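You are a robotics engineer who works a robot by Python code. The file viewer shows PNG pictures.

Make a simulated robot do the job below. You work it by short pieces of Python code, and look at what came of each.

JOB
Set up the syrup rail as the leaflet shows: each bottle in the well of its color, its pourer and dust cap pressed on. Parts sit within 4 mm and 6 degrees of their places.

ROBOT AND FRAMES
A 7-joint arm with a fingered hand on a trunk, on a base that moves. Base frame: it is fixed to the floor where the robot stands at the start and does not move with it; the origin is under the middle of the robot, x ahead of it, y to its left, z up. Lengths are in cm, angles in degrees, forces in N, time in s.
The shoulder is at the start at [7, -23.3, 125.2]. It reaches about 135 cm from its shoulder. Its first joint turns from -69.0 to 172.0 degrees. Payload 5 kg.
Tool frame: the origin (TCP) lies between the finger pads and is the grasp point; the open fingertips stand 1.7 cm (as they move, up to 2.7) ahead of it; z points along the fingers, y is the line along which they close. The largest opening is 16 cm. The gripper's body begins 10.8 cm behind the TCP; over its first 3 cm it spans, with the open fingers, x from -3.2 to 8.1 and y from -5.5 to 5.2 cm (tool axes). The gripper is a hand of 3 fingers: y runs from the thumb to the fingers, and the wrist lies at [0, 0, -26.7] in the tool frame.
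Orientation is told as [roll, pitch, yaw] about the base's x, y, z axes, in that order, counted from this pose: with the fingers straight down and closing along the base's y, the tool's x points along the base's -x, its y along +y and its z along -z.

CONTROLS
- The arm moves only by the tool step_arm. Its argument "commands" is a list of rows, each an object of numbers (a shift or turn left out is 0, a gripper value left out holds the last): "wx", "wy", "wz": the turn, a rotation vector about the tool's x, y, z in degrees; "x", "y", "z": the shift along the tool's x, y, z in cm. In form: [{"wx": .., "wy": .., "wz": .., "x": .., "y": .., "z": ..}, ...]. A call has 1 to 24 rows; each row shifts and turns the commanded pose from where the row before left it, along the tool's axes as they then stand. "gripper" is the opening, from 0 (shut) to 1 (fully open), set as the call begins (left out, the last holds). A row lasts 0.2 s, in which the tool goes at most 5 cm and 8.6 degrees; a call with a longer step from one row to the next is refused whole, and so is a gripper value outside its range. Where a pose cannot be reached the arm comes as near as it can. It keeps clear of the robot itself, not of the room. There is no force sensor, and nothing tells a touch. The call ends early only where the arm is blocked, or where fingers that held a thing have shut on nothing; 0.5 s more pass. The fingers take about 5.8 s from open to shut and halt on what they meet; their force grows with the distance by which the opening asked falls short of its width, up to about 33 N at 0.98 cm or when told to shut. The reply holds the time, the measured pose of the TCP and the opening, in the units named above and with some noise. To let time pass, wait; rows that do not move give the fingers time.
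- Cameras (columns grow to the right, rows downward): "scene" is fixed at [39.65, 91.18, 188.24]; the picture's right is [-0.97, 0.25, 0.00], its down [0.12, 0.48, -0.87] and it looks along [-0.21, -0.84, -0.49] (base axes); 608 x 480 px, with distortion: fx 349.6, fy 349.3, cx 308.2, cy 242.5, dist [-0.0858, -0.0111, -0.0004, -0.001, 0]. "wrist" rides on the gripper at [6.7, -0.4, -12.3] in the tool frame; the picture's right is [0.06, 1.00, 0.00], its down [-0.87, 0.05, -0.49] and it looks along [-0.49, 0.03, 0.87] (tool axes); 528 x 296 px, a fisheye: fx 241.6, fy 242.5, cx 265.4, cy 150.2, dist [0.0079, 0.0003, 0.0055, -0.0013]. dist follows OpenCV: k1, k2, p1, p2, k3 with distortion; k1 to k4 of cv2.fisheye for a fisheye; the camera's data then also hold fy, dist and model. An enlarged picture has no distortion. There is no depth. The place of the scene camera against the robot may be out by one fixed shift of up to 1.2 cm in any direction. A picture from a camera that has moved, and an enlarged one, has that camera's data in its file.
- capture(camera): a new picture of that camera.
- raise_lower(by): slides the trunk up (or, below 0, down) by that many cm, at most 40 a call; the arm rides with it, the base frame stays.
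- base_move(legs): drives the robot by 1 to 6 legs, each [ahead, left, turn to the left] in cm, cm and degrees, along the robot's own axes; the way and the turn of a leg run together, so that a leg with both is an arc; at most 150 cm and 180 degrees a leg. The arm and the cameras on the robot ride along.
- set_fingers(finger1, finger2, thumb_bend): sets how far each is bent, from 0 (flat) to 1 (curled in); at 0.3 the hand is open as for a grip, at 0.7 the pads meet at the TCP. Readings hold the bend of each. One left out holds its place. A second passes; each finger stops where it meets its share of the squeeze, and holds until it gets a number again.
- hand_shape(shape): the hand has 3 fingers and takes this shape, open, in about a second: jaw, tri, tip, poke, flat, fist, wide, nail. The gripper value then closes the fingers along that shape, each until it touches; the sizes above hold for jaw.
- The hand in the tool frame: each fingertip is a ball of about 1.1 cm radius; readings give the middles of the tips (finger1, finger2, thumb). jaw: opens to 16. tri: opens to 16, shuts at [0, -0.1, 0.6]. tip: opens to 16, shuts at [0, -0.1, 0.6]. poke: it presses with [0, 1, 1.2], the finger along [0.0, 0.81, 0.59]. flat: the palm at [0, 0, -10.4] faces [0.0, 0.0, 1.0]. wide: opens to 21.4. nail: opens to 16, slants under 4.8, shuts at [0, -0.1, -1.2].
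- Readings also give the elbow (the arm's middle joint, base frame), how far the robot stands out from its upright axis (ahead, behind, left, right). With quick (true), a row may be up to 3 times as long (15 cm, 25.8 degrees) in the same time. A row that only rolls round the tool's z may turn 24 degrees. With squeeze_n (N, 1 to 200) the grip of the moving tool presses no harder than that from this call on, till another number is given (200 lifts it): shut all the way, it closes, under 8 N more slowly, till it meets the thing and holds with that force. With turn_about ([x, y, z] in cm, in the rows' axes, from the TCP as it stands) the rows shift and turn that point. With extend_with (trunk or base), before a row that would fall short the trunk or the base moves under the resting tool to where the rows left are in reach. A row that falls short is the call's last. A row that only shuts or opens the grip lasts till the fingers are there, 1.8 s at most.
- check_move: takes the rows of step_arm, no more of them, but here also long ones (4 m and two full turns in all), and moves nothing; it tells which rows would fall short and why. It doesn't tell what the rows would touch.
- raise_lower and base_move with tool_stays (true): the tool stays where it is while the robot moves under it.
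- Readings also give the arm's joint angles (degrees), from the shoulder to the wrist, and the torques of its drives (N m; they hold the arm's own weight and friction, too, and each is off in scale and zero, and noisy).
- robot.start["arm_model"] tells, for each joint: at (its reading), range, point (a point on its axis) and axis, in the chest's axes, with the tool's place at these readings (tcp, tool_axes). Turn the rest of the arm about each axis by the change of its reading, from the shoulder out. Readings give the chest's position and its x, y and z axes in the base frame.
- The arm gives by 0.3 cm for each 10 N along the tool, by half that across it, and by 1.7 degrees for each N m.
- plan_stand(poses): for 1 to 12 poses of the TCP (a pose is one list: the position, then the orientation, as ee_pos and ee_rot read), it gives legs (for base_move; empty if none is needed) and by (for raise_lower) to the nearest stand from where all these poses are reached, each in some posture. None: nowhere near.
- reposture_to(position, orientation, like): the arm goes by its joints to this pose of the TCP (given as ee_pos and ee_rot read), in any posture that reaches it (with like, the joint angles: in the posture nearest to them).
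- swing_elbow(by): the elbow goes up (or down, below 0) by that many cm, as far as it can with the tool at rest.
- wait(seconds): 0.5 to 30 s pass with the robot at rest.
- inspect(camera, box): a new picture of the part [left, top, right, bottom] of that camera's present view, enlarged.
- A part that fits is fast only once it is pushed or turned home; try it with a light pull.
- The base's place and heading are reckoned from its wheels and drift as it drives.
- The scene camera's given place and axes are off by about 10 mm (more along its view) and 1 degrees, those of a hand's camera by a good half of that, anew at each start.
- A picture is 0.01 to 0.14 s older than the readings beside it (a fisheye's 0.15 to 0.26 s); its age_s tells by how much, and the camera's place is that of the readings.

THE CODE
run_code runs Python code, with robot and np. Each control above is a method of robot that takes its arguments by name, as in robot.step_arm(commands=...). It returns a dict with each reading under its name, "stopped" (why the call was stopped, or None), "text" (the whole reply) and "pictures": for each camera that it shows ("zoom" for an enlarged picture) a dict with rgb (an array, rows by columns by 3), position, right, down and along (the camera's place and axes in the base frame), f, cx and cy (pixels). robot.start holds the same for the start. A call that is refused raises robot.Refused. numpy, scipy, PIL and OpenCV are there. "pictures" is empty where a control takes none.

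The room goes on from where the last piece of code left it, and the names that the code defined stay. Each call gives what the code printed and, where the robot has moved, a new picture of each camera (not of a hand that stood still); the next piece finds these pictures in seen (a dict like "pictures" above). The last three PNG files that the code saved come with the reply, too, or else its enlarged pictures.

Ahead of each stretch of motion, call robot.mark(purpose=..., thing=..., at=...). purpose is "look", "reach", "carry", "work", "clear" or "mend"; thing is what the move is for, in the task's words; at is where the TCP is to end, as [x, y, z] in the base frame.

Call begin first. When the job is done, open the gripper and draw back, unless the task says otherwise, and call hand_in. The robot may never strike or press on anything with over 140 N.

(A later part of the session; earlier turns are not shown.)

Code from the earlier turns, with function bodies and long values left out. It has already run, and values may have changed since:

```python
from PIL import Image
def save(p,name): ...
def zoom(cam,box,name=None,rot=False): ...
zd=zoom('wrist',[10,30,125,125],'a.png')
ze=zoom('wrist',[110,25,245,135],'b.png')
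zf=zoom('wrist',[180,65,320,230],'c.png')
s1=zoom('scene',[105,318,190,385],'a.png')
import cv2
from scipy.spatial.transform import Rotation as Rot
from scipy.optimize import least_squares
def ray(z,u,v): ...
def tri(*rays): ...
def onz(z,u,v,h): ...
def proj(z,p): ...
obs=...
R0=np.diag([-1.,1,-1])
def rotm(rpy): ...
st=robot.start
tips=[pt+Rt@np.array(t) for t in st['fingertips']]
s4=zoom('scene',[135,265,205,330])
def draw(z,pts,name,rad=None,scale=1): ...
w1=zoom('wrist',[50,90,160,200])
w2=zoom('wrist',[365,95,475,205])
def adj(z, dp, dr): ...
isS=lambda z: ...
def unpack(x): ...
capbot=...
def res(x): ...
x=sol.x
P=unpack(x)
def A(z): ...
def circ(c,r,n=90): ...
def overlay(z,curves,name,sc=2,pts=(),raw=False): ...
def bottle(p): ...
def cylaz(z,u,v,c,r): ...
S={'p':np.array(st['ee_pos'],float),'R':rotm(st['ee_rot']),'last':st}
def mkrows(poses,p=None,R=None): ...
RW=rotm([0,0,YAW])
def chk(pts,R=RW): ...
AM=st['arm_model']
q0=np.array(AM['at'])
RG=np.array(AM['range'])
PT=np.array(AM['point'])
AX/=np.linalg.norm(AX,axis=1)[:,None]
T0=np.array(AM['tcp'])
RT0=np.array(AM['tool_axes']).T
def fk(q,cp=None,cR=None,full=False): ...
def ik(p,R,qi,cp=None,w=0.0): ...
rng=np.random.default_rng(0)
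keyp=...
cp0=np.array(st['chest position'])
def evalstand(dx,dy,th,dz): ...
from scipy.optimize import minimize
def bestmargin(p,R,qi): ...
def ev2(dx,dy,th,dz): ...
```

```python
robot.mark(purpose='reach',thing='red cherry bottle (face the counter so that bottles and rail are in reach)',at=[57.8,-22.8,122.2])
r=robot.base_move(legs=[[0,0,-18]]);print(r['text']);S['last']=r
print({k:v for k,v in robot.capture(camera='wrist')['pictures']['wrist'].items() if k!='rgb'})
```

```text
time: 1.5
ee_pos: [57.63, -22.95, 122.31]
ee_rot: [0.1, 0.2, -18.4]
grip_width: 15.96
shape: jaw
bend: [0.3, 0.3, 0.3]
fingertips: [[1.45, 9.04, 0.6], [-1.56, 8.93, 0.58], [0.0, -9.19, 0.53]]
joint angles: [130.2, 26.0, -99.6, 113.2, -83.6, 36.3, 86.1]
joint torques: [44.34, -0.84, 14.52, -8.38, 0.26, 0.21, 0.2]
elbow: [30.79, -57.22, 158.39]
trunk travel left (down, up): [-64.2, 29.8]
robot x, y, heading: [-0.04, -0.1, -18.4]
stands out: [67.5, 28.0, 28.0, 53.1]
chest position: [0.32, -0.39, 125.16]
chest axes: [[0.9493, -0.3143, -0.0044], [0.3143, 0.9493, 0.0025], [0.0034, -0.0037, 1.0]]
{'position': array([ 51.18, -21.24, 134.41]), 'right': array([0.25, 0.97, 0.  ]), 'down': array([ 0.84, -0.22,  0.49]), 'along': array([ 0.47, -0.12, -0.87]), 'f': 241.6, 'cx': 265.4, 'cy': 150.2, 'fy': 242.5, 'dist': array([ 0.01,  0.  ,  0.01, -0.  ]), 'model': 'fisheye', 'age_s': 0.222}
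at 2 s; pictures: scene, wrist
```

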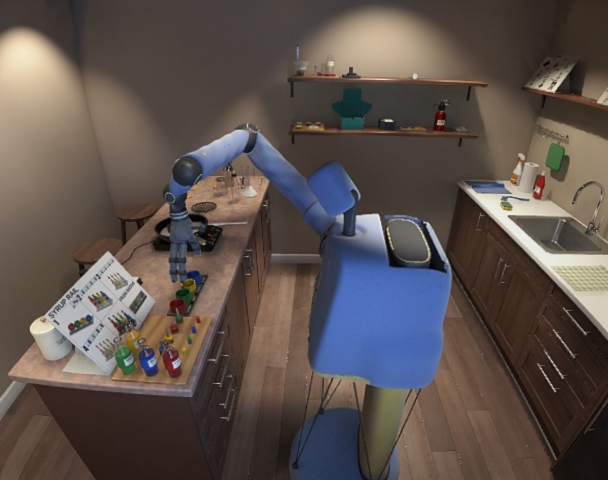

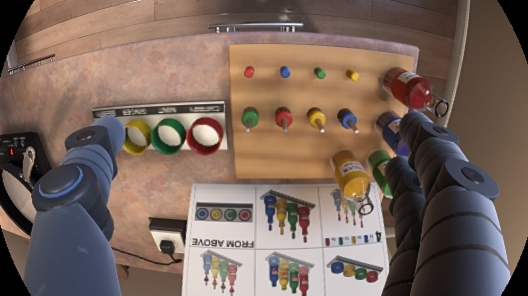

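```python
S['p']=np.array(r['ee_pos'],float);S['R']=rotm(r['ee_rot'])
LOG=[(st,st['pictures']['wrist']),(r,seen['wrist'])]
v1a=zoom('wrist',[110,85,240,185],'a.png')
v1b=zoom('wrist',[225,35,370,160],'b.png')
v1c=zoom('wrist',[325,55,460,220],'c.png')
v1full=seen['wrist']
v1l=zoom('wrist',[250,185,325,250])
s5=zoom('scene',[155,275,225,332])
for z in (v1a,v1b,v1c):print(z['position'],z['along']*100,z['f'],z['cx'],z['cy'])
```

```text
[ 51.18 -21.24 134.41] [ 47.24 -12.21 -87.29] 797.0 612.0 325.0
[ 51.18 -21.24 134.41] [ 47.24 -12.21 -87.29] 771.1 140.6 459.7
[ 51.18 -21.24 134.41] [ 47.24 -12.21 -87.29] 573.0 -125.3 308.9
at 2 s; pictures: a.png, b.png, c.png
```

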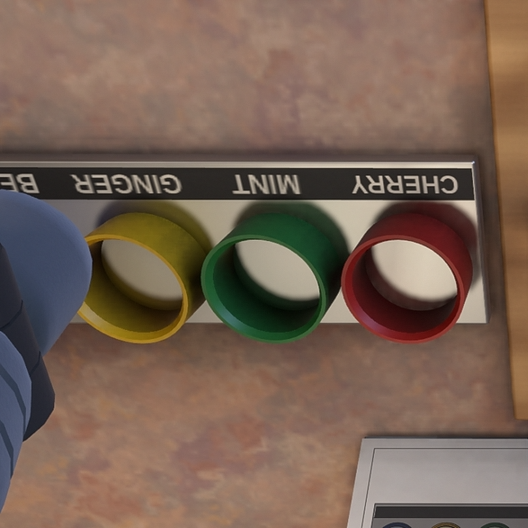

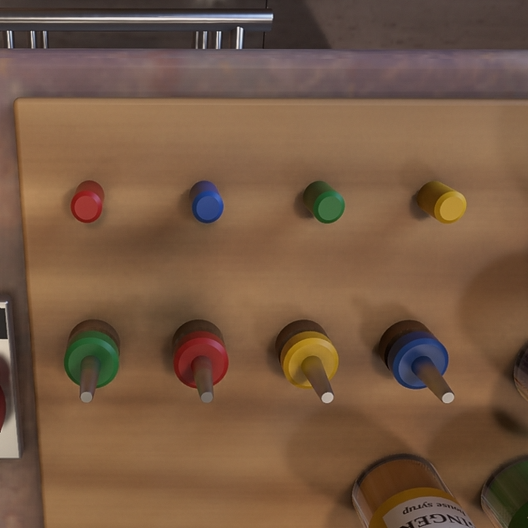

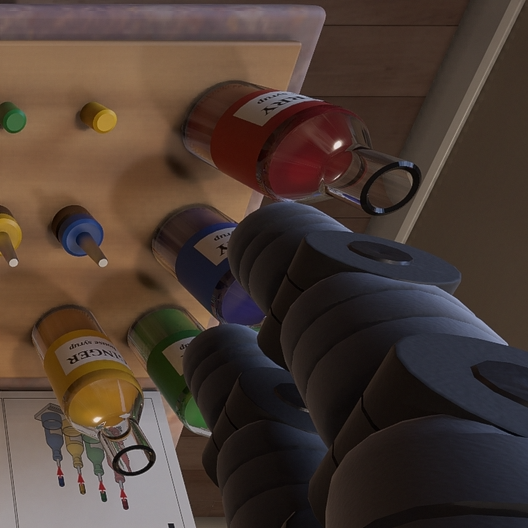

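```python
def curve(pts,rad=4.0):
    pts=[np.array(p,float) for p in pts];out=[pts[0]]
    rads=[rad]*len(pts) if np.isscalar(rad) else [0]+list(rad)+[0]
    for i in range(1,len(pts)-1):
        a,b,c=pts[i-1],pts[i],pts[i+1];la=np.linalg.norm(b-a);lc=np.linalg.norm(c-b)
        ra=min(rads[i],la*(1 if i==1 else .5));rc=min(rads[i],lc*(1 if i==len(pts)-2 else .5))
        p0=b+(a-b)/la*ra;p2=b+(c-b)/lc*rc
        for t in np.linspace(0,1,15): out.append((1-t)**2*p0+2*t*(1-t)*b+t*t*p2)
    out.append(pts[-1]);return np.array(out)
def plan(pts,R=None,rad=4.0,v=3.5,n=None):
    R=S['R'] if R is None else R
    c=curve([S['p']]+list(pts),rad);s=np.r_[0,np.cumsum(np.linalg.norm(np.diff(c,axis=0),axis=1))];L=s[-1]
    w=Rot.from_matrix(S['R'].T@R).as_rotvec()
    if n is None: n=int(min(24,max(2,np.ceil(L/v/.72),np.ceil(np.degrees(np.linalg.norm(w))/5))))
    t=(np.arange(n)+.5)/n;vel=np.sin(np.pi/2*np.clip(np.minimum(t,1-t)/.36,0,1));u=np.cumsum(vel)/vel.sum()
    return [(np.array([np.interp(k*L,s,c[:,j]) for j in range(3)]),S['R']@Rot.from_rotvec(w*k).as_matrix()) for k in u]
def brief(r):
    print('t',r['time'],'stop',r['stopped'],'pos',r['ee_pos'],'cmd',S['p'],'rot',r['ee_rot'],'w',r['grip_width'],'\n  tips',r['fingertips'],'bend',r['bend'],'\n  q',r['joint angles'],'tq',r['joint torques'],'chest',r['chest position'][2])
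    for k in r:
        if k not in st and k!='pictures': print('  ',k,r[k])
def go(pts,R=None,rad=4.0,v=3.5,n=None,width=None,check=True,**kw):
    poses=plan(pts,R,rad,v,n);rows=mkrows(poses)
    if check:
        c=robot.check_move(commands=rows)
        if 'row' in str(c.get('would fall short','')) and 'no row' not in str(c.get('would fall short','')):
            print(c['text']);raise RuntimeError('would fall short')
    if width is not None: kw['gripper']=width/16
    r=robot.step_arm(commands=rows,**kw);S['p'],S['R']=poses[-1];S['last']=r
    brief(r)
    if r['stopped']:
        print(r['text']);S['p']=np.array(r['ee_pos'],float);raise RuntimeError('stopped')
    return r
robot.mark(purpose='reach',thing='red cherry bottle',at=[65.9,-0.4,112])
r=go([[65.9,-.4,117],[65.9,-.4,112]],RW,rad=10,n=15,width=6.5)
print(r['pictures'].keys())
```

```text
t 5.5 stop None pos [65.84, -0.18, 112.12] cmd [ 65.9  -0.4 112. ] rot [0.1, 0.0, -14.5] w 6.45 
  tips [[1.48, 4.29, 0.6], [-1.54, 4.28, 0.61], [0.04, -4.36, 0.6]] bend [0.54, 0.54, 0.54] 
  q [129.7, 1.0, -109.2, 101.8, -63.2, 34.8, 98.7] tq [46.5, 10.57, 12.86, -7.92, 0.29, 0.06, 0.12] chest 125.26
   joints allow a turn about the tool's z of [80.0, -240.0]
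dict_keys([])
at 6 s; pictures: scene, wrist
```

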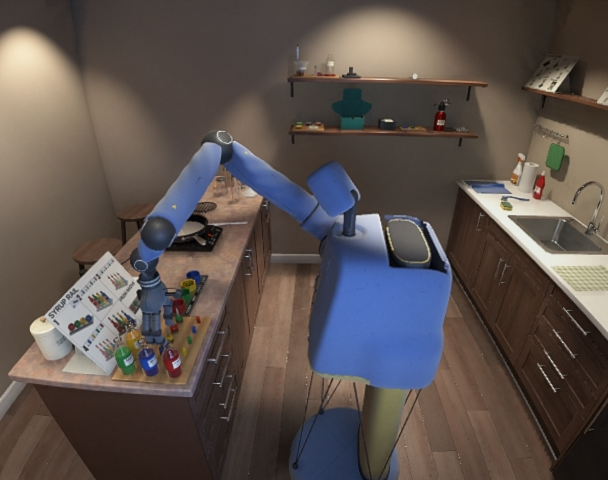

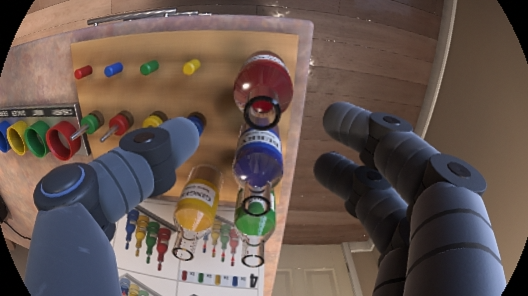

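```python
LOG.append((r,seen['wrist']))
v2a=zoom('wrist',[160,45,330,275],'a.png')
v2b=zoom('wrist',[60,35,210,145],'b.png')
v2c=zoom('wrist',[220,45,310,135])
v2d=zoom('wrist',[150,80,380,210])
s6=zoom('scene',[108,305,198,382],'c.png')
s7=zoom('scene',[160,265,225,322])
for rr,c in LOG:
    Rt=rotm(rr['ee_rot']);print(Rt.T@(c['position']-rr['ee_pos']),100*Rt.T@c['right'],100*Rt.T@c['along'])
```

```text
[  6.8   -0.45 -12.17] [ 6.26 99.8   0.01] [-49.14   3.08  87.04]
[  6.7   -0.39 -12.08] [ 6.42 99.8  -0.02] [-48.98   3.17  87.13]
[  6.73  -0.52 -12.  ] [ 6.33 99.79 -0.05] [-49.2    3.16  87.01]
at 6 s; pictures: a.png, b.png, c.png
```

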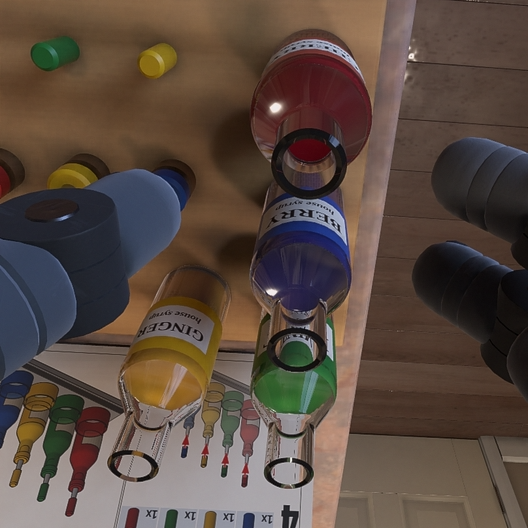

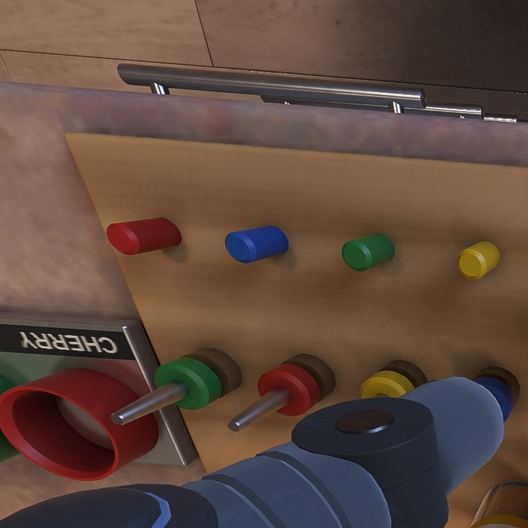

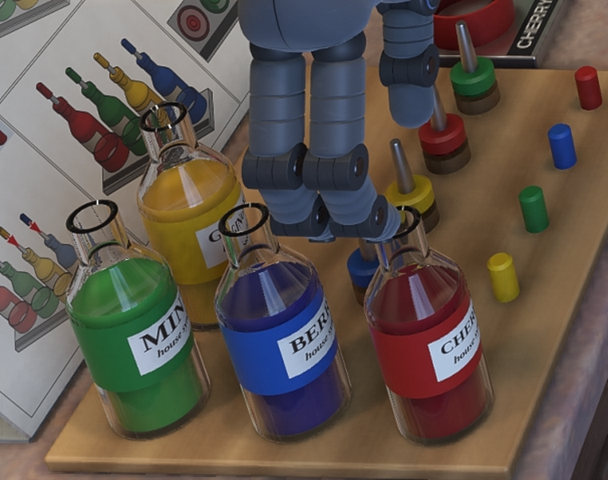

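```python
obs['b_red']+=[(v1c,390,187),(v2a,309,163.5)]
obs['b_blue']+=[(v2a,297.5,349.5)]
obs['b_green']+=[(v2a,289,473)]
obs['b_yel']+=[(v1c,134.5,459.5),(v2a,133,465.5)]
obs['c_red']+=[(v1b,86.7,207.5),(v2b,121,238.5)]
obs['c_blue']+=[(v1b,208,208),(v2b,240,246.5)]
obs['c_green']+=[(v1b,329,208),(v2b,356,254)]
obs['c_yel']+=[(v1b,450.5,208),(v2b,472,263)]
obs['p_green_tip']+=[(v1b,86,397.5),(v2b,116,418)]
obs['p_red_tip']=[(ze,204,373),(v1b,207,397.7),(v2b,233,427)]
obs['p_yel_tip']+=[(v1b,327.7,397.7)]
obs['p_blue_tip']+=[(v1b,448.3,397.7)]
obs['board_corner']+=[(v1b,16,98),(v2b,65,133)]
obs['w_red']=[(v1a,404,289),(v2b,63,432),(w1,248,99)]
obs['w_green']+=[(v1a,265,289)]
names=list(obs)
def vid(z):
    if isS(z): return -1
    return int(np.argmin([np.linalg.norm(z['position']-c['position']) for _,c in LOG]))
NV=3;NP=len(names)
def Ax(z,x):
    i=vid(z)
    if i<0: return adj(z,x[0:3],x[3:6])
    e=x[17+2*NP+6*i:17+2*NP+6*i+6];o=adj(z,x[6:9],x[9:12]);Q=Rot.from_rotvec(np.radians(e[3:])).as_matrix()
    o['position']=o['position']+e[:3]
    for k in('right','down','along'):o[k]=Q@o[k]
    return o
def res(x):
    cache={}
    def A_(z):
        if id(z) not in cache: cache[id(z)]=Ax(z,x)
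        return cache[id(z)]
    P=unpack(x);r=[]
    for k,o in obs.items():
        for z,u,v in o: r+=list((proj(A_(z),P[k])-[u,v])/(3 if k[0]=='w' or k=='board_corner' else 1.))
    for k,o in capbot.items():
        for z,u,v in o: r+=list((proj(A_(z),[P[k][0],P[k][1],x[15]])-[u,v])/3)
    for t,uv in zip(tips,[(331,378),(252,390),(342,122)]): r+=list((proj(A_(s4),t)-uv)/10)
    for t,z,uv in zip(tips,[w2,w2,w1],[(178,190),(120,330),(350,228)]): r+=list((proj(adj(z,x[6:9],x[9:12]),t)-uv)/25)
    r+=list(x[0:3]/[1,1,1.5])+list(x[3:6]/1)+list(x[6:9]/[.5,.5,.8])+list(x[9:12]/.6)
    e=x[17+2*NP:].reshape(-1,6)
    r+=list(e[0]/[.4,.4,.1,.1,.1,.4])+list((e[1:]/[.05,.05,.05,.05,.05,.05]).ravel())
    return np.array(r)
P['p_red_tip']=np.array([67.9,-22.3,99.2])
x0=np.r_[x[:17],np.concatenate([P[k][:2] for k in names]),np.zeros(6*NV)]
sol=least_squares(res,x0);x=sol.x
cov=np.linalg.inv(sol.jac.T@sol.jac);sd=np.sqrt(np.diag(cov))
print(sol.cost,x[:17],sd[:17],x[17+2*NP:].reshape(-1,6),sep='\n')
P=unpack(x);cal=x[:12].copy()
for i,k in enumerate(names):print(k,P[k],sd[17+2*i:19+2*i])
print(sol.fun)
Rt=rotm(r['ee_rot']);tips2=[np.array(r['ee_pos'])+Rt@np.array(t) for t in r['fingertips']]
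draw(A(v2d),tips2+[np.array(r['ee_pos'])],'a.png',1.1);draw(A(s6),tips2,'b.png',1.1)
```

```text
18.165517987126137
[ -0.27  -1.37   0.59   0.7   -0.98  -0.52   0.35   0.12   1.4   -0.17  -0.1   -0.29 107.43  99.46  95.19  92.45  95.12]
[0.53 0.39 0.48 0.15 0.24 0.19 0.2  0.18 0.25 0.2  0.14 0.18 0.25 0.26 0.27 0.28 0.35]
[[-0.13  0.16  0.02 -0.02 -0.03  0.12]
 [-0.01  0.01  0.01  0.02  0.01 -0.01]
 [ 0.01 -0.01 -0.02 -0.01 -0.01  0.01]]
b_red [ 65.82  -0.14 107.43] [0.19 0.21]
b_blue [ 74.05  -2.26 107.43] [0.2  0.22]
b_green [ 82.29  -4.42 107.43] [0.22 0.23]
b_yel [ 80.24 -12.17 107.43] [0.22 0.23]
p_green_tip [ 66.39 -27.53  99.46] [0.23 0.24]
p_yel_tip [ 69.35 -16.33  99.46] [0.22 0.23]
p_blue_tip [ 70.79 -10.72  99.46] [0.21 0.22]
c_red [ 58.69 -25.57  95.19] [0.23 0.23]
c_blue [ 60.13 -19.94  95.19] [0.22 0.23]
c_green [ 61.58 -14.31  95.19] [0.21 0.22]
c_yel [63.07 -8.68 95.19] [0.21 0.22]
board_corner [ 53.54 -27.67  92.45] [0.24 0.25]
w_blue [ 62.31 -58.68  95.12] [0.36 0.52]
w_yel [ 64.19 -51.52  95.12] [0.34 0.48]
w_green [ 66.   -44.04  95.12] [0.3  0.35]
p_red_tip [ 67.92 -21.95  99.46] [0.22 0.23]
w_red [ 67.79 -36.7   95.12] [0.28 0.32]
[ 0.14  0.02 -0.05 -0.2  -0.22  0.94  0.32 -0.52 -0.17  0.13 -0.04 -0.02 -0.1  -0.2   0.06 -0.2   0.16  0.47 -0.07 -0.38  0.39 -0.41  0.86 -0.02
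 -0.23  1.1  -0.24 -0.26 -0.88 -0.05 -0.82 -0.22  0.85 -0.96 -0.22  0.35 -0.44 -0.23  0.04 -0.5   0.09 -0.03 -0.73  0.57 -0.51 -0.99 -0.06 -0.12
  0.13  0.76 -0.15 -0.16 -0.7   0.17  0.34  0.22 -0.25 -0.2   0.71  0.66 -0.44 -0.65 -0.34  0.22  0.27  0.26 -0.77  0.55  0.06 -0.76  0.31  0.81
  0.66 -0.66  0.2   1.16  0.4  -0.25 -0.21  0.41 -0.39 -0.35  0.49 -0.44  0.46  0.81 -0.67 -0.43  0.2   0.05 -0.07  0.45  0.21 -0.07  0.1   0.47
  0.29  0.34  0.31  0.33 -0.28  0.23 -0.36 -0.37  0.22  0.47  0.27 -0.23  0.22 -0.35 -0.26  0.05 -0.1   0.4   0.57  0.25  0.35 -0.06  0.67 -0.14
  0.08 -0.34  0.76 -0.05  0.62 -0.5   0.52 -0.43  0.89 -0.37 -0.21  0.05 -0.02  0.14 -0.43  0.49  0.05  0.15 -0.18 -0.17 -0.3   0.14 -0.27 -1.37
  0.39  0.7  -0.98 -0.52  0.7   0.23  1.75 -0.28 -0.17 -0.48 -0.31  0.4   0.22 -0.18 -0.27  0.31 -0.14  0.19  0.24  0.38  0.19 -0.29  0.27 -0.14
 -0.45 -0.27 -0.13  0.28]
at 6 s; pictures: a.png, b.png
```

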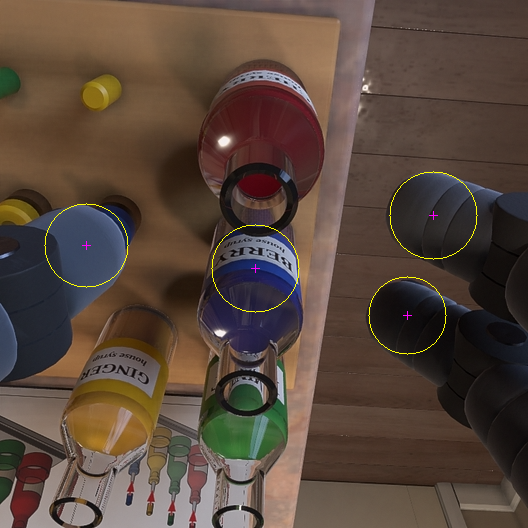

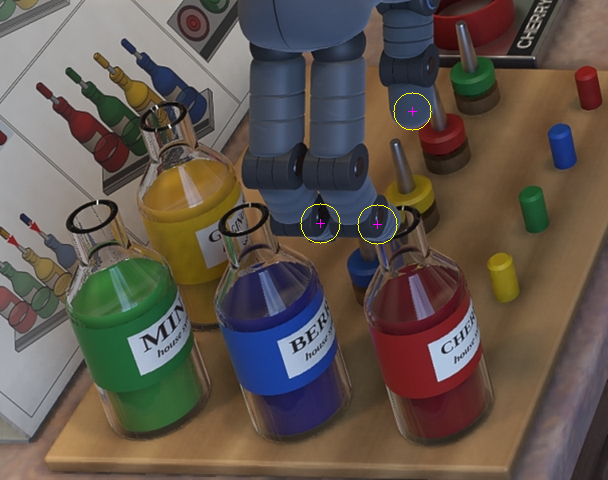

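```python
def camR(c):
    U,_,Vt=np.linalg.svd(np.stack([c['right'],c['down'],c['along']],1));return U@Vt
def fitmount():
    global MR,MP
    MR=Rot.from_matrix([rotm(rr['ee_rot']).T@camR(c) for rr,c in LOG]).mean().as_matrix()
    MP=np.mean([(camR(c)@MR.T).T@(c['position']-rr['ee_pos']) for rr,c in LOG],0)
fitmount();print(MP)
def tool(c=None):
    c=robot.capture(camera='wrist')['pictures']['wrist'] if c is None else c
    R=camR(c)@MR.T;return c['position']-R@MP,R
def rpy(R): return Rot.from_matrix(R@R0).as_euler('xyz',degrees=True)
def sync():
    p,R=tool();print('tool',p,rpy(R),'off',p-S['p']);S['p'],S['R']=p,R
sync()
ey=RW[:,1];ex=-RW[:,0];ez=np.array([0,0,1.])
g=P['b_red']-.27*ey-.7*ez
robot.mark(purpose='reach',thing='red cherry bottle',at=g.tolist())
r=go([g],RW,n=5,width=4.6)
g1=zoom('wrist',[180,60,360,210],'a.png');print(tool(g1)[0])
```

```text
[  6.74  -0.45 -12.08]
tool [ 65.85  -0.25 112.05] [  0.12  -0.06 -14.51] off [-0.05  0.15  0.05]
t 7.0 stop None pos [65.57, -0.37, 106.93] cmd [ 65.75  -0.4  106.73] rot [0.1, 0.0, -14.5] w 4.41 
  tips [[1.46, 3.32, 0.68], [-1.52, 3.25, 0.73], [-0.01, -3.47, 0.54]] bend [0.59, 0.59, 0.59] 
  q [126.4, 0.6, -111.0, 103.8, -61.2, 30.3, 100.5] tq [47.7, 10.84, 14.1, -7.07, 0.52, 0.07, 0.13] chest 125.26
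   joints allow a turn about the tool's z of [70.0, -220.0]
[ 65.5   -0.52 106.77]
at 7 s; pictures: scene, wrist, a.png
```

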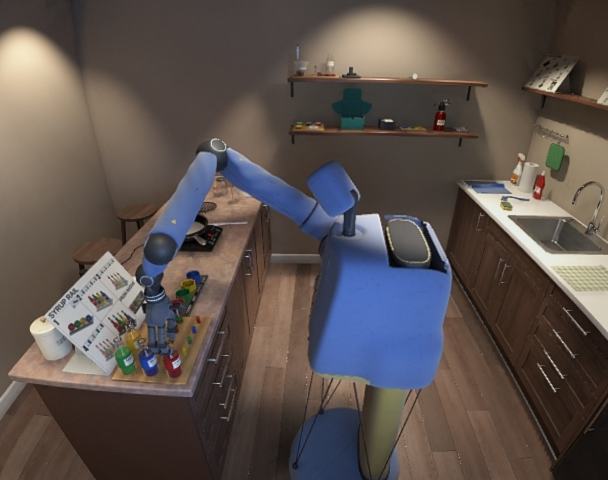

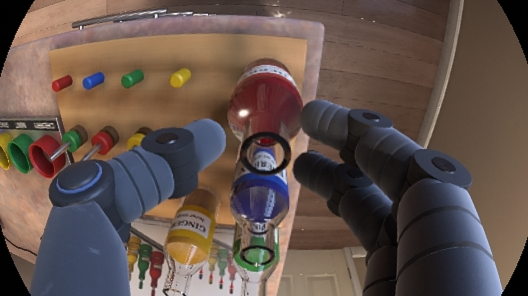

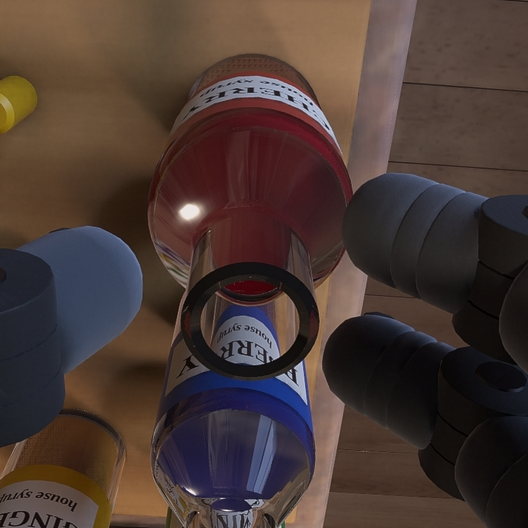

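```python
from scipy.ndimage import map_coordinates,gaussian_filter
LOG.append((r,g1))
def edgefit(z,c,rad,rng_=0.15,free=('x','y'),arc=(0,360),sign=0,chan=None,it=3,n=120,verbose=True):
    # fits a horizontal circle to the strongest radial edge; sign=+1: brighter outside
    za=A(z);im=gaussian_filter(z['rgb'].astype(float),(0.8,0.8,0));c=np.array(c,float).copy()
    if chan is not None: im=chan(im)[...,None]
    arcs=arc if isinstance(arc,list) else [arc]
    a=np.radians(np.concatenate([np.arange(a0,a1,360/n) for a0,a1 in arcs]));dirs=np.stack([np.cos(a),np.sin(a),0*a],1)
    for k in range(it):
        rr=rad+np.linspace(-1,1,41)*rng_*(1 if k==0 else .6)
        pts=c+dirs[:,None]*rr[None,:,None];uv=proj(za,pts)
        pr=np.stack([map_coordinates(im[...,j],[uv[...,1],uv[...,0]],order=1,mode='nearest') for j in range(im.shape[2])],-1)
        gr=np.gradient(pr,axis=1);g=np.linalg.norm(gr,axis=2) if sign==0 else sign*gr.sum(2)
        g=gaussian_filter(g,(0,1.5));j=g.argmax(1);ok=(j>0)&(j<40);e=uv[np.arange(len(a)),j][ok]
        D=za['along']+np.outer((e[:,0]-za['cx'])/za['f'],za['right'])+np.outer((e[:,1]-za['cy'])/za['f'],za['down'])
        idx=['xyzr'.index(f) for f in free];v0=np.r_[c,rad]
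        def f(y):
            v=v0.copy();v[idx]=y;q=za['position']+D*((v[2]-za['position'][2])/D[:,2])[:,None]
            return np.linalg.norm(q[:,:2]-v[:2],axis=1)-v[3]
        s=least_squares(f,v0[idx],loss='cauchy',f_scale=.015);v0[idx]=s.x;c,rad=v0[:3],v0[3]
    if verbose:print('fit',c,'r %.3f'%rad,'n',ok.sum(),'/',len(a),'med %.3f'%np.median(abs(s.fun)))
    return c,rad
for z in (zf,v2c,v1c,g1,s1):
    edgefit(z,P['b_red'],1.33,free='xyr',sign=1);edgefit(z,P['b_red'],1.0,free='xyr',sign=-1)
p,R=tool(g1)
overlay(g1,bottle(P['b_red']),'a.png',pts=[p+R@np.array(t) for t in r['fingertips']])
```

```text
fit [ 65.88  -0.17 107.43] r 1.398 n 69 / 120 med 0.030
fit [ 65.91  -0.24 107.43] r 1.013 n 83 / 120 med 0.013
fit [ 65.89  -0.16 107.43] r 1.307 n 116 / 120 med 0.000
fit [ 65.89  -0.16 107.43] r 0.933 n 118 / 120 med 0.000
fit [ 65.86  -0.16 107.43] r 1.288 n 112 / 120 med 0.010
fit [ 65.85  -0.18 107.43] r 0.955 n 115 / 120 med 0.013
fit [ 65.7   -0.24 107.43] r 1.283 n 104 / 120 med 0.000
fit [ 65.69  -0.16 107.43] r 0.989 n 95 / 120 med 0.013
fit [ 65.86  -0.11 107.43] r 1.285 n 118 / 120 med 0.015
fit [ 65.85  -0.11 107.43] r 0.944 n 117 / 120 med 0.013
at 7 s; pictures: a.png
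```

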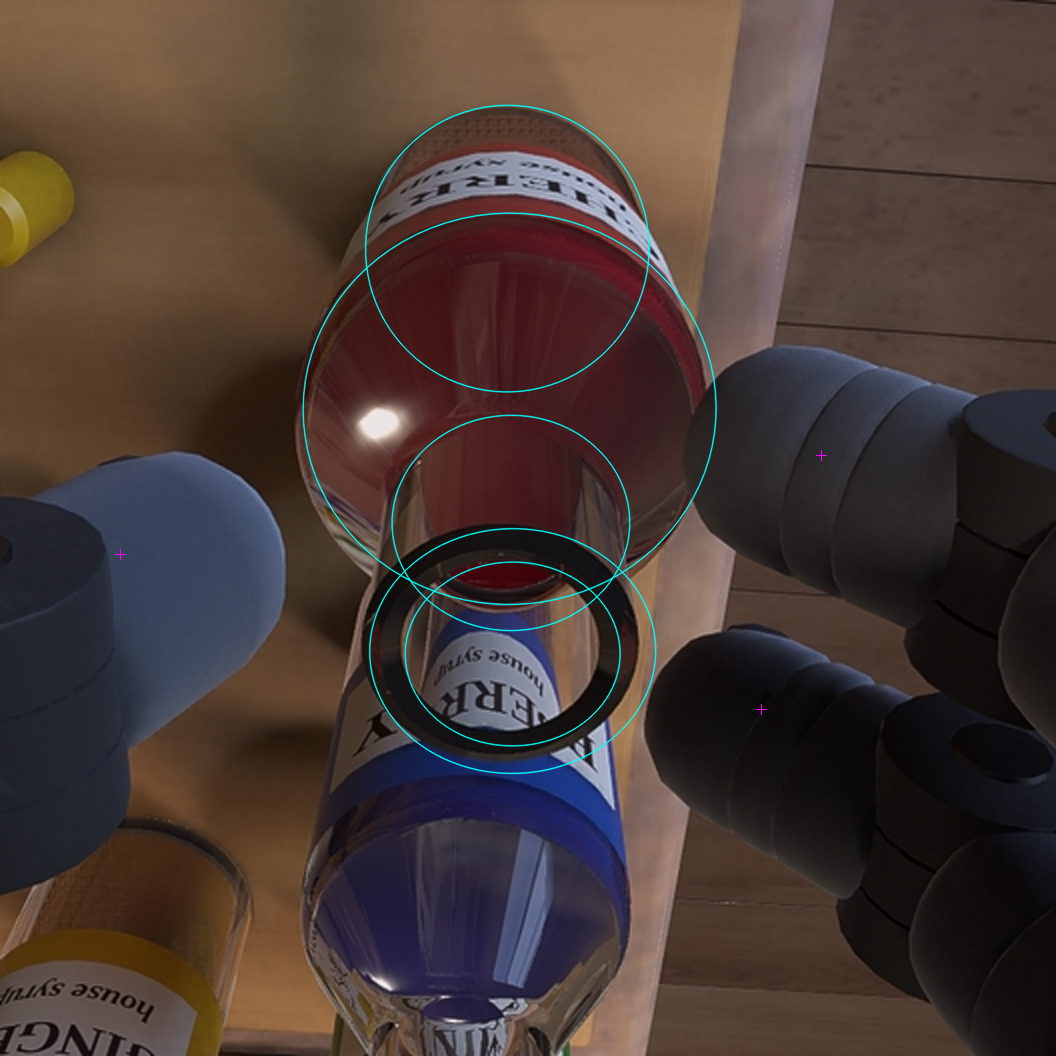

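```python
import time
for i in range(6):
    time.sleep(.15)
    z=zoom('wrist',[215,105,315,205]);p,R=tool(z);c,rad=edgefit(z,P['b_red'],1.29,rng_=.25,free='xyr',sign=1,verbose=False)
    print(p,rpy(R),c,round(rad,3),R.T@(c-p),z['age_s'])
Image.fromarray(z['rgb']).save('a.png')
```

```text
[ 65.5   -0.52 106.77] [  0.1   -0.11 -14.47] [ 65.71  -0.24 107.43] 1.285 [-0.13  0.33 -0.66] 0.24
[ 65.5   -0.52 106.77] [  0.1   -0.11 -14.47] [ 65.71  -0.24 107.43] 1.285 [-0.13  0.33 -0.66] 0.24
[ 65.5   -0.52 106.77] [  0.1   -0.11 -14.47] [ 65.71  -0.24 107.43] 1.285 [-0.13  0.33 -0.66] 0.24
[ 65.5   -0.52 106.77] [  0.1   -0.11 -14.47] [ 65.71  -0.24 107.43] 1.285 [-0.13  0.33 -0.66] 0.24
[ 65.5   -0.52 106.77] [  0.1   -0.11 -14.47] [ 65.71  -0.23 107.43] 1.285 [-0.13  0.33 -0.66] 0.24
[ 65.5   -0.52 106.77] [  0.1   -0.11 -14.47] [ 65.71  -0.24 107.43] 1.285 [-0.13  0.33 -0.66] 0.24
at 7 s; pictures: a.png
```

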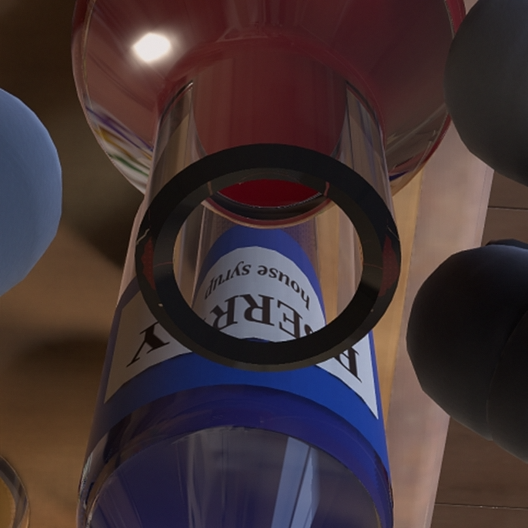

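```python
r=go([S['p']+.1*ex],n=5,width=0)
g2=zoom('wrist',[180,45,360,210]);p,R=tool(g2);print(p,rpy(R))
c,rad=edgefit(g2,P['b_red'],1.29,rng_=.3,free='xyr',sign=1);print(R.T@(c-p))
overlay(g2,bottle(c),'a.png')
gs=zoom('scene',[135,320,205,385]);overlay(gs,bottle(P['b_red']),'b.png')
```

```text
t 9.7 stop None pos [65.83, -0.38, 106.73] cmd [ 65.85  -0.43 106.73] rot [0.1, 0.0, -14.5] w 1.43 
  tips [[1.46, 1.17, 0.47], [-1.47, 1.99, 0.54], [0.02, -1.76, 0.4]] bend [0.7, 0.66, 0.66] 
  q [126.3, 0.5, -111.1, 103.4, -61.2, 30.3, 100.2] tq [47.59, 10.61, 13.95, -7.7, 0.36, -0.07, 0.05] chest 125.27
   joints allow a turn about the tool's z of [70.0, -220.0]
[ 65.85  -0.56 106.78] [  0.09  -0.02 -14.52]
fit [ 65.83  -0.29 107.43] r 1.138 n 102 / 120 med 0.053
[ 0.09  0.26 -0.65]
at 10 s; pictures: scene, wrist, a.png, b.png
```

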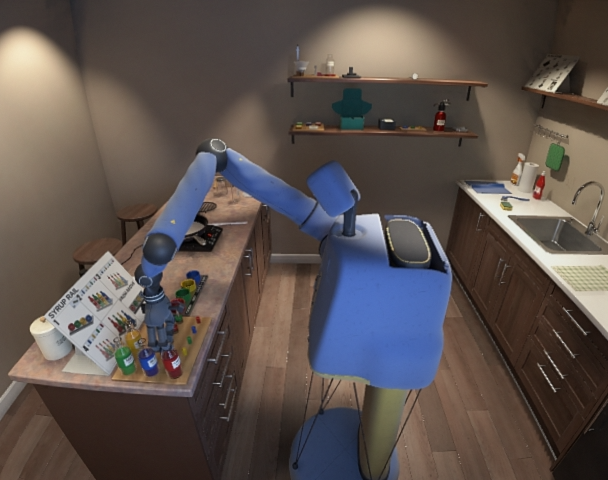

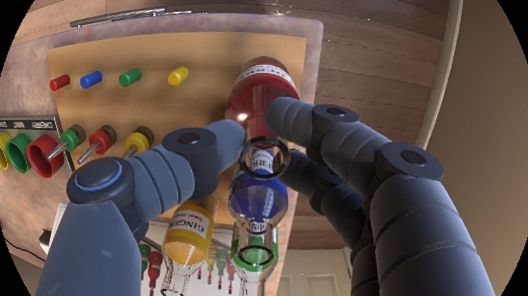

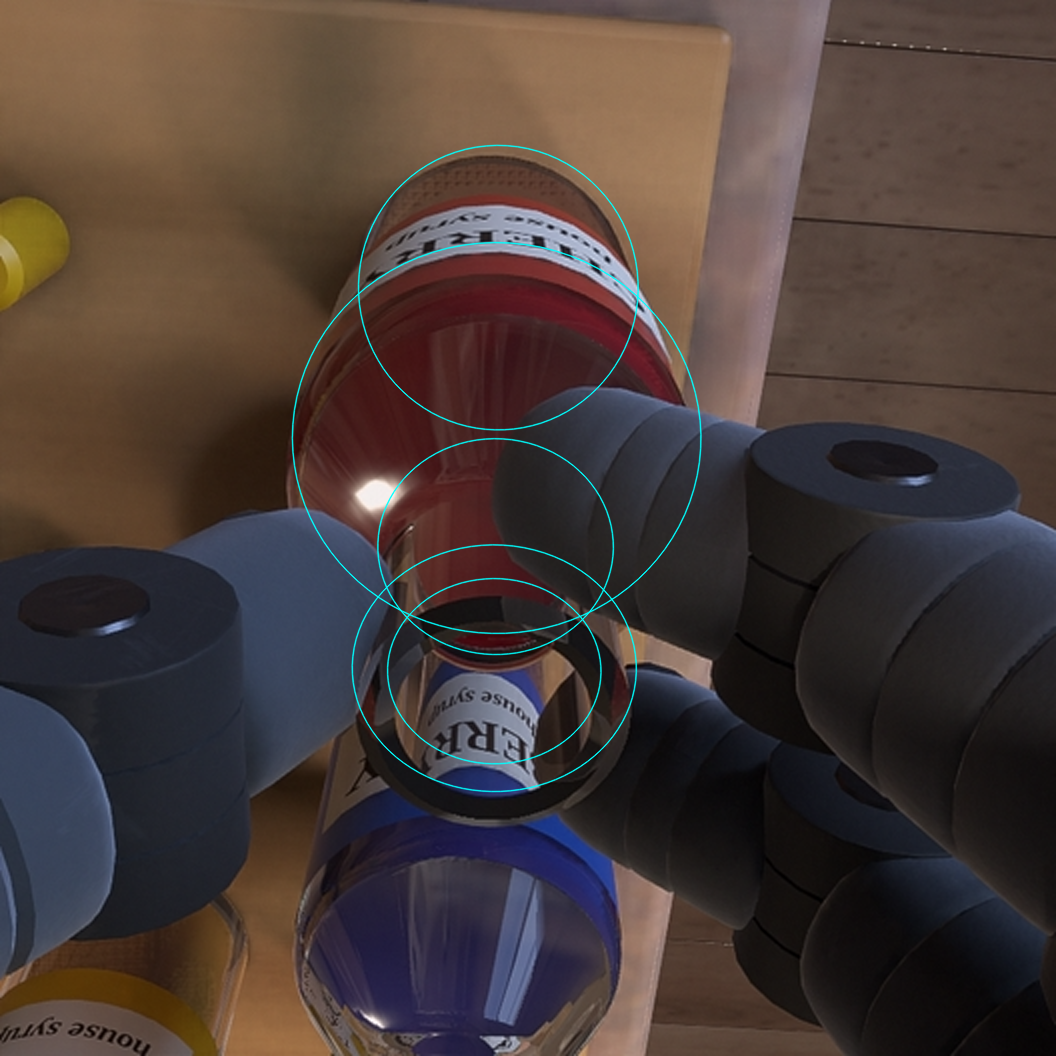

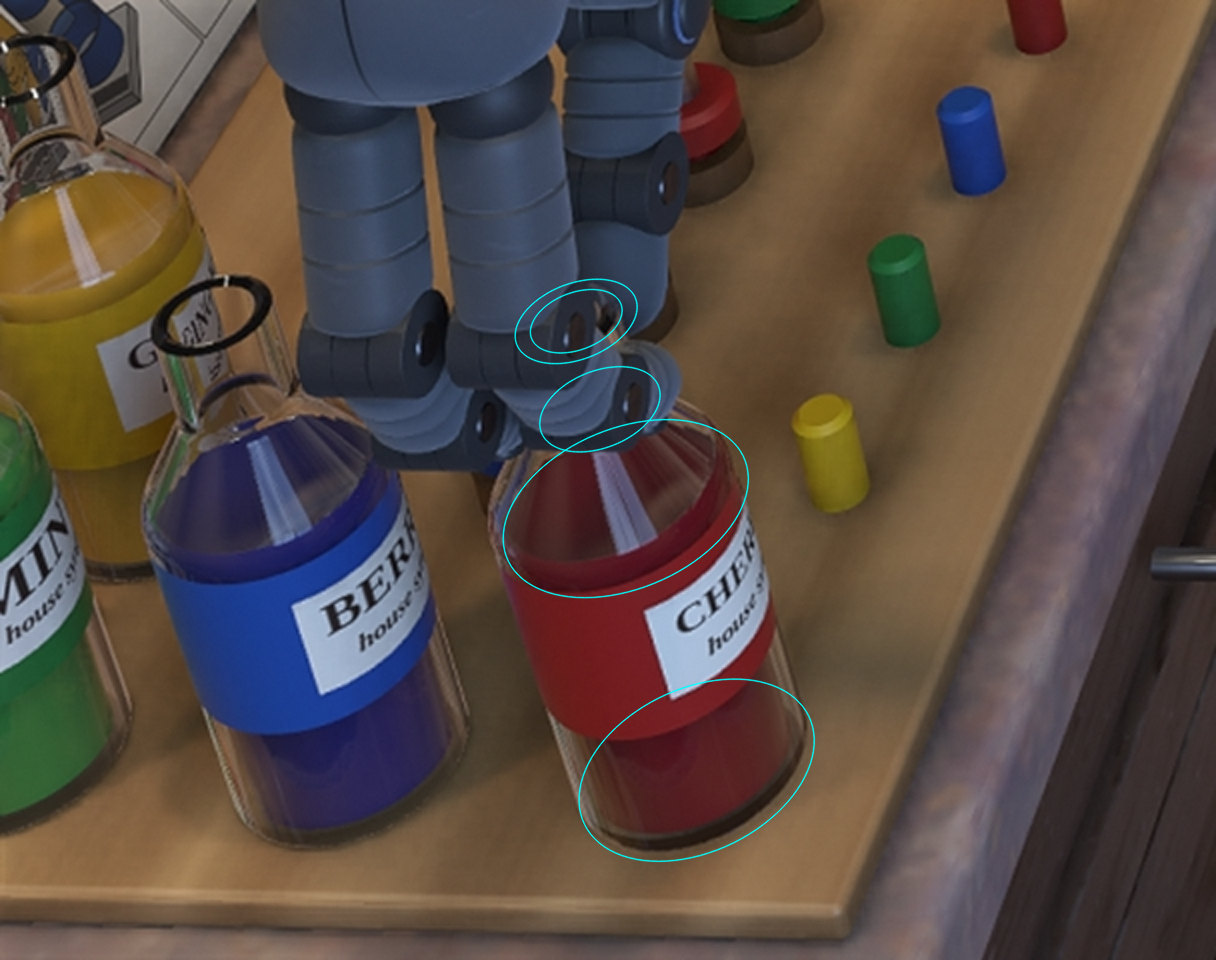

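```python
def mouthfit(z,c0,verbose=True,free='xy'):
    # coarse search for the dark ring, then edge fit
    za=A(z);im=gaussian_filter(z['rgb'].astype(float).max(2),1);best=None
    a=np.linspace(0,2*np.pi,72,endpoint=False);d=np.stack([np.cos(a),np.sin(a),0*a],1)
    def smp(c,r): uv=proj(za,c+d*r);return np.log(10+map_coordinates(im,[uv[:,1],uv[:,0]],order=1,mode='nearest'))
    for dx in np.arange(-.7,.71,.04):
        for dy in np.arange(-.7,.71,.04):
            c=np.array(c0)+[dx,dy,0];sc=(smp(c,1.36)+smp(c,.88)-smp(c,1.22)-smp(c,1.03)).mean()
            if best is None or sc>best[0]:best=(sc,c)
    return edgefit(z,best[1],1.29,rng_=.1,free=free,sign=1,verbose=verbose)
for z in (v2c,g1,g2):
    m,_=mouthfit(z,P['b_red'],free='xyr')
    b,_=edgefit(z,P['b_red']-15*ez,2.7,rng_=.3,free='xyr',arc=(100,230))
    b,_=edgefit(z,P['b_red']-15*ez,2.7,rng_=.3,free='xy',arc=(100,230))
    p,R=tool(z);print('  in tool',R.T@(m-p),R.T@(b-p))
overlay(g2,[circ(m,1.29),circ(b,2.7)],'a.png')
g3=zoom('wrist',[225,45,305,115],'b.png')
```

```text
fit [ 65.89  -0.16 107.43] r 1.306 n 117 / 120 med 0.000
fit [65.92 -0.14 92.43] r 2.757 n 39 / 44 med 0.000
fit [65.86 -0.13 92.43] r 2.700 n 41 / 44 med 0.009
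  in tool [-0.01  0.08  4.61] [ 0.04  0.08 19.61]
fit [ 65.7   -0.24 107.43] r 1.283 n 113 / 120 med 0.003
fit [65.79 -0.22 92.43] r 2.713 n 42 / 44 med 0.008
fit [65.77 -0.21 92.43] r 2.700 n 42 / 44 med 0.009
  in tool [-0.13  0.33 -0.66] [-0.16  0.34 14.34]
fit [ 66.24  -0.37 107.43] r 1.249 n 89 / 120 med 0.012
fit [65.99 -0.47 92.43] r 2.761 n 42 / 44 med 0.001
fit [65.92 -0.45 92.43] r 2.700 n 42 / 44 med 0.010
  in tool [-0.33  0.29 -0.65] [-0.03  0.1  14.35]
at 10 s; pictures: a.png, b.png
```

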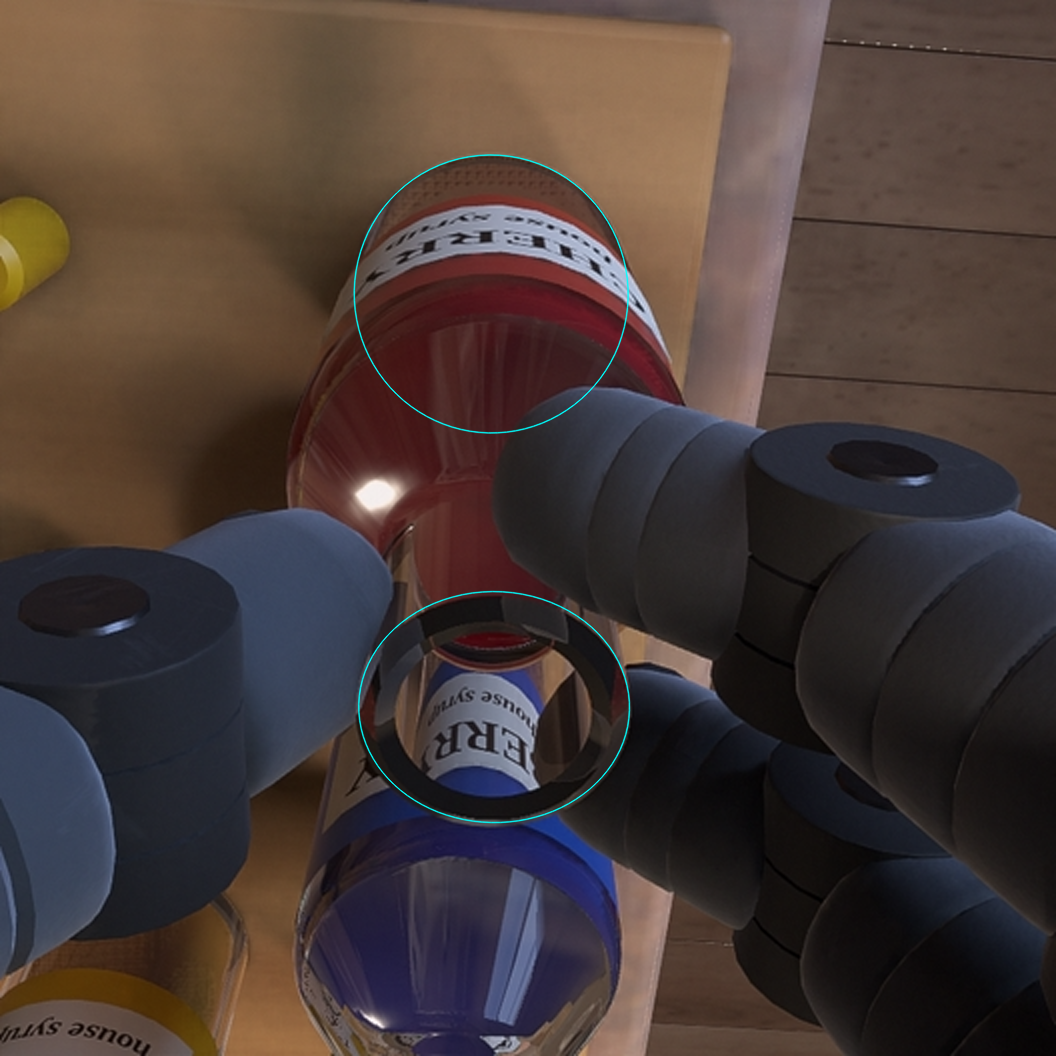

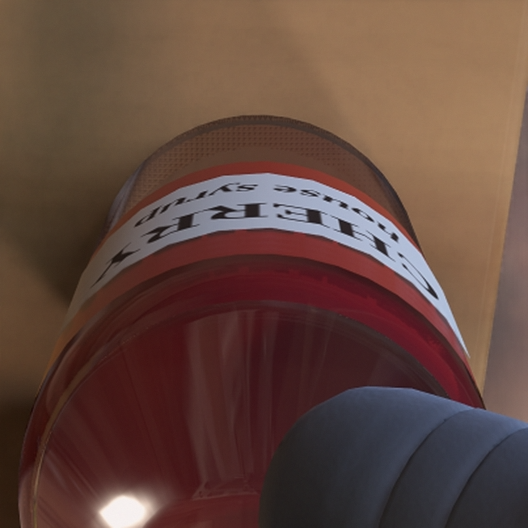

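```python
for k in ('w_red','w_green','w_yel','w_blue'):
    print(k)
    if k!='w_blue': edgefit(v1a,P[k],3.35,rng_=.25,free='xyr',arc=(-80,70) if k=='w_yel' else (-120,50))
    edgefit(s7,P[k],3.35,rng_=.25,free='xyr',arc=(170,350))
t=P['w_red'].copy();t[2]=110.8;t-=.15*ey+.1*ex
robot.mark(purpose='carry',thing='red cherry bottle',at=[t[0],t[1],106.6])
r=go([[S['p'][0],S['p'][1],117.5],[t[0],t[1],117.5],t],RW,rad=6,v=3.2)
h1=zoom('wrist',[180,40,360,205],'a.png');h2=zoom('wrist',[222,40,308,126],'b.png');hs=zoom('scene',[145,255,225,325],'c.png');LOG.append((r,h1));print(tool(h1)[0])
```

```text
w_red
fit [ 67.66 -36.76  95.12] r 3.345 n 51 / 57 med 0.034
fit [ 67.75 -37.41  95.12] r 2.966 n 47 / 60 med 0.014
w_green
fit [ 66.04 -44.1   95.12] r 3.289 n 41 / 57 med 0.007
fit [ 66.05 -44.52  95.12] r 3.147 n 48 / 60 med 0.019
w_yel
fit [ 64.17 -51.34  95.12] r 3.291 n 49 / 50 med 0.006
fit [ 64.24 -51.63  95.12] r 3.265 n 59 / 60 med 0.009
w_blue
fit [ 62.37 -58.83  95.12] r 3.257 n 60 / 60 med 0.008
t 15.3 stop None pos [67.61, -36.97, 110.82] cmd [ 67.66 -36.82 110.8 ] rot [-0.1, -0.2, -14.5] w 1.39 
  tips [[1.49, 1.28, 0.54], [-1.47, 1.99, 0.54], [0.02, -1.76, 0.4]] bend [0.7, 0.66, 0.66] 
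  q [133.2, 25.4, -127.8, 104.1, -64.8, 32.7, 69.3] tq [50.88, -5.34, 14.8, -9.71, 0.41, 0.05, 0.15] chest 125.09
   joints allow a turn about the tool's z of [100.0, -240.0]
[ 67.56 -36.99 111.13]
at 15 s; pictures: scene, wrist, a.png, b.png, c.png
```

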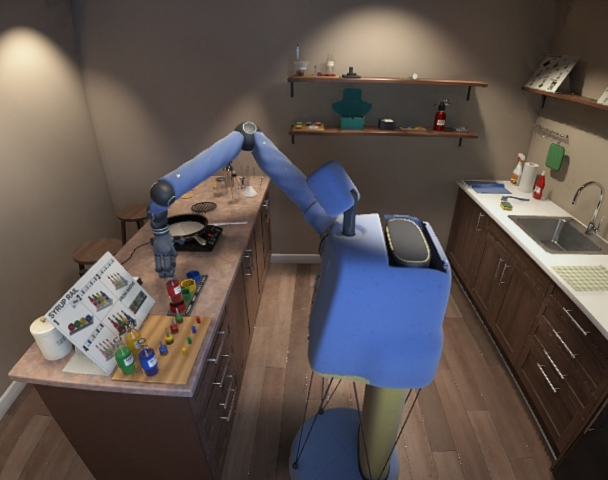

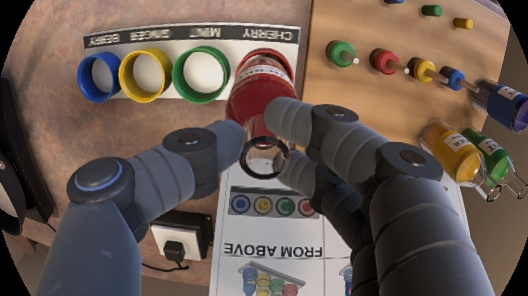

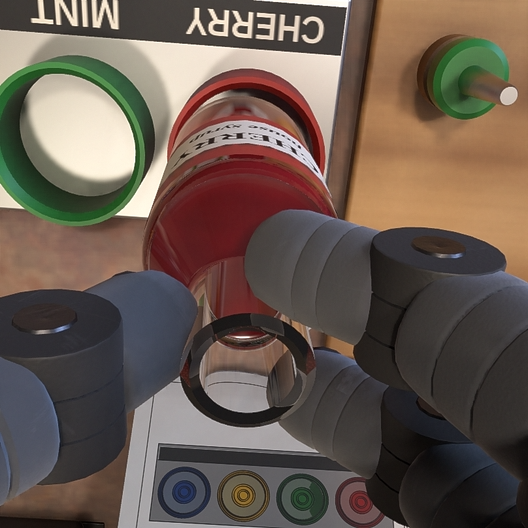

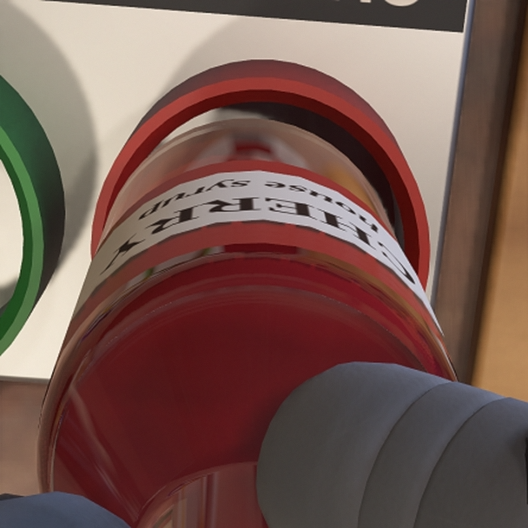

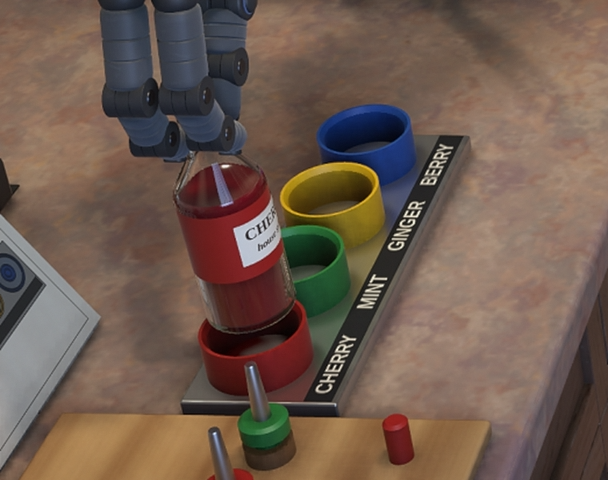

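```python
def setpose(z,p,R):
    z['raw']={k:z[k] for k in('position','right','down','along')} if 'raw' not in z else z['raw']
    z['position']=p+R@MP;z['right'],z['down'],z['along']=(R@MR).T;z['cmd']=(p.copy(),R.copy());return z
def wz(box,name=None): return setpose(zoom('wrist',box,name),S['p'],S['R'])
for z in (h1,h2): setpose(z,S['p'],S['R'])
h3=wz([70,20,235,115]);h4=wz([165,35,240,110]);h5=wz([315,0,480,100])
print('wells');
for k in ('w_green','w_yel','w_blue'): edgefit(h3,P[k],3.3,rng_=.25,free='xyr',arc=(-150,30))
edgefit(h4,P['w_green'],3.3,rng_=.25,free='xyr',arc=(-150,30))
edgefit(h4,P['w_green'],3.0,rng_=.12,free='xyr')
edgefit(h4,P['w_green']-.25*ez,2.8,rng_=.12,free='xyr')
zb_=S['p'][2]-14.3
m,_=mouthfit(h1,S['p']+.7*ez+.3*ex+.3*ey,free='xyr')
b,_=edgefit(h2,S['p']+.1*ey-14.3*ez,2.7,rng_=.25,free='xy',arc=(100,230))
w,_=edgefit(h2,P['w_red'],3.3,rng_=.15,free='xy',arc=(90,240))
cs=[circ(b,2.7),circ(w,3.3),circ(w-.25*ez,2.8)]
overlay(h2,cs,'a.png')
hs2=zoom('scene',[160,280,200,320])
overlay(hs2,cs+[circ(m,1.29)],'b.png')
overlay(h3,[circ(P[k],3.3) for k in P if k[0]=='w'],'c.png')
```

```text
wells
fit [ 65.91 -43.99  95.12] r 3.286 n 52 / 60 med 0.008
fit [ 64.   -51.21  95.12] r 3.293 n 59 / 60 med 0.007
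fit [ 62.1  -58.4   95.12] r 3.286 n 59 / 60 med 0.007
fit [ 65.92 -43.98  95.12] r 3.288 n 60 / 60 med 0.001
fit [ 65.98 -44.05  95.12] r 3.002 n 89 / 120 med 0.013
fit [ 65.9  -43.93  94.87] r 2.808 n 119 / 120 med 0.003
fit [ 68.08 -36.6  111.5 ] r 1.301 n 109 / 120 med 0.009
fit [ 67.7  -36.93  96.5 ] r 2.700 n 40 / 44 med 0.015
fit [ 67.85 -36.74  95.12] r 3.300 n 46 / 50 med 0.004
at 15 s; pictures: a.png, b.png, c.png
```

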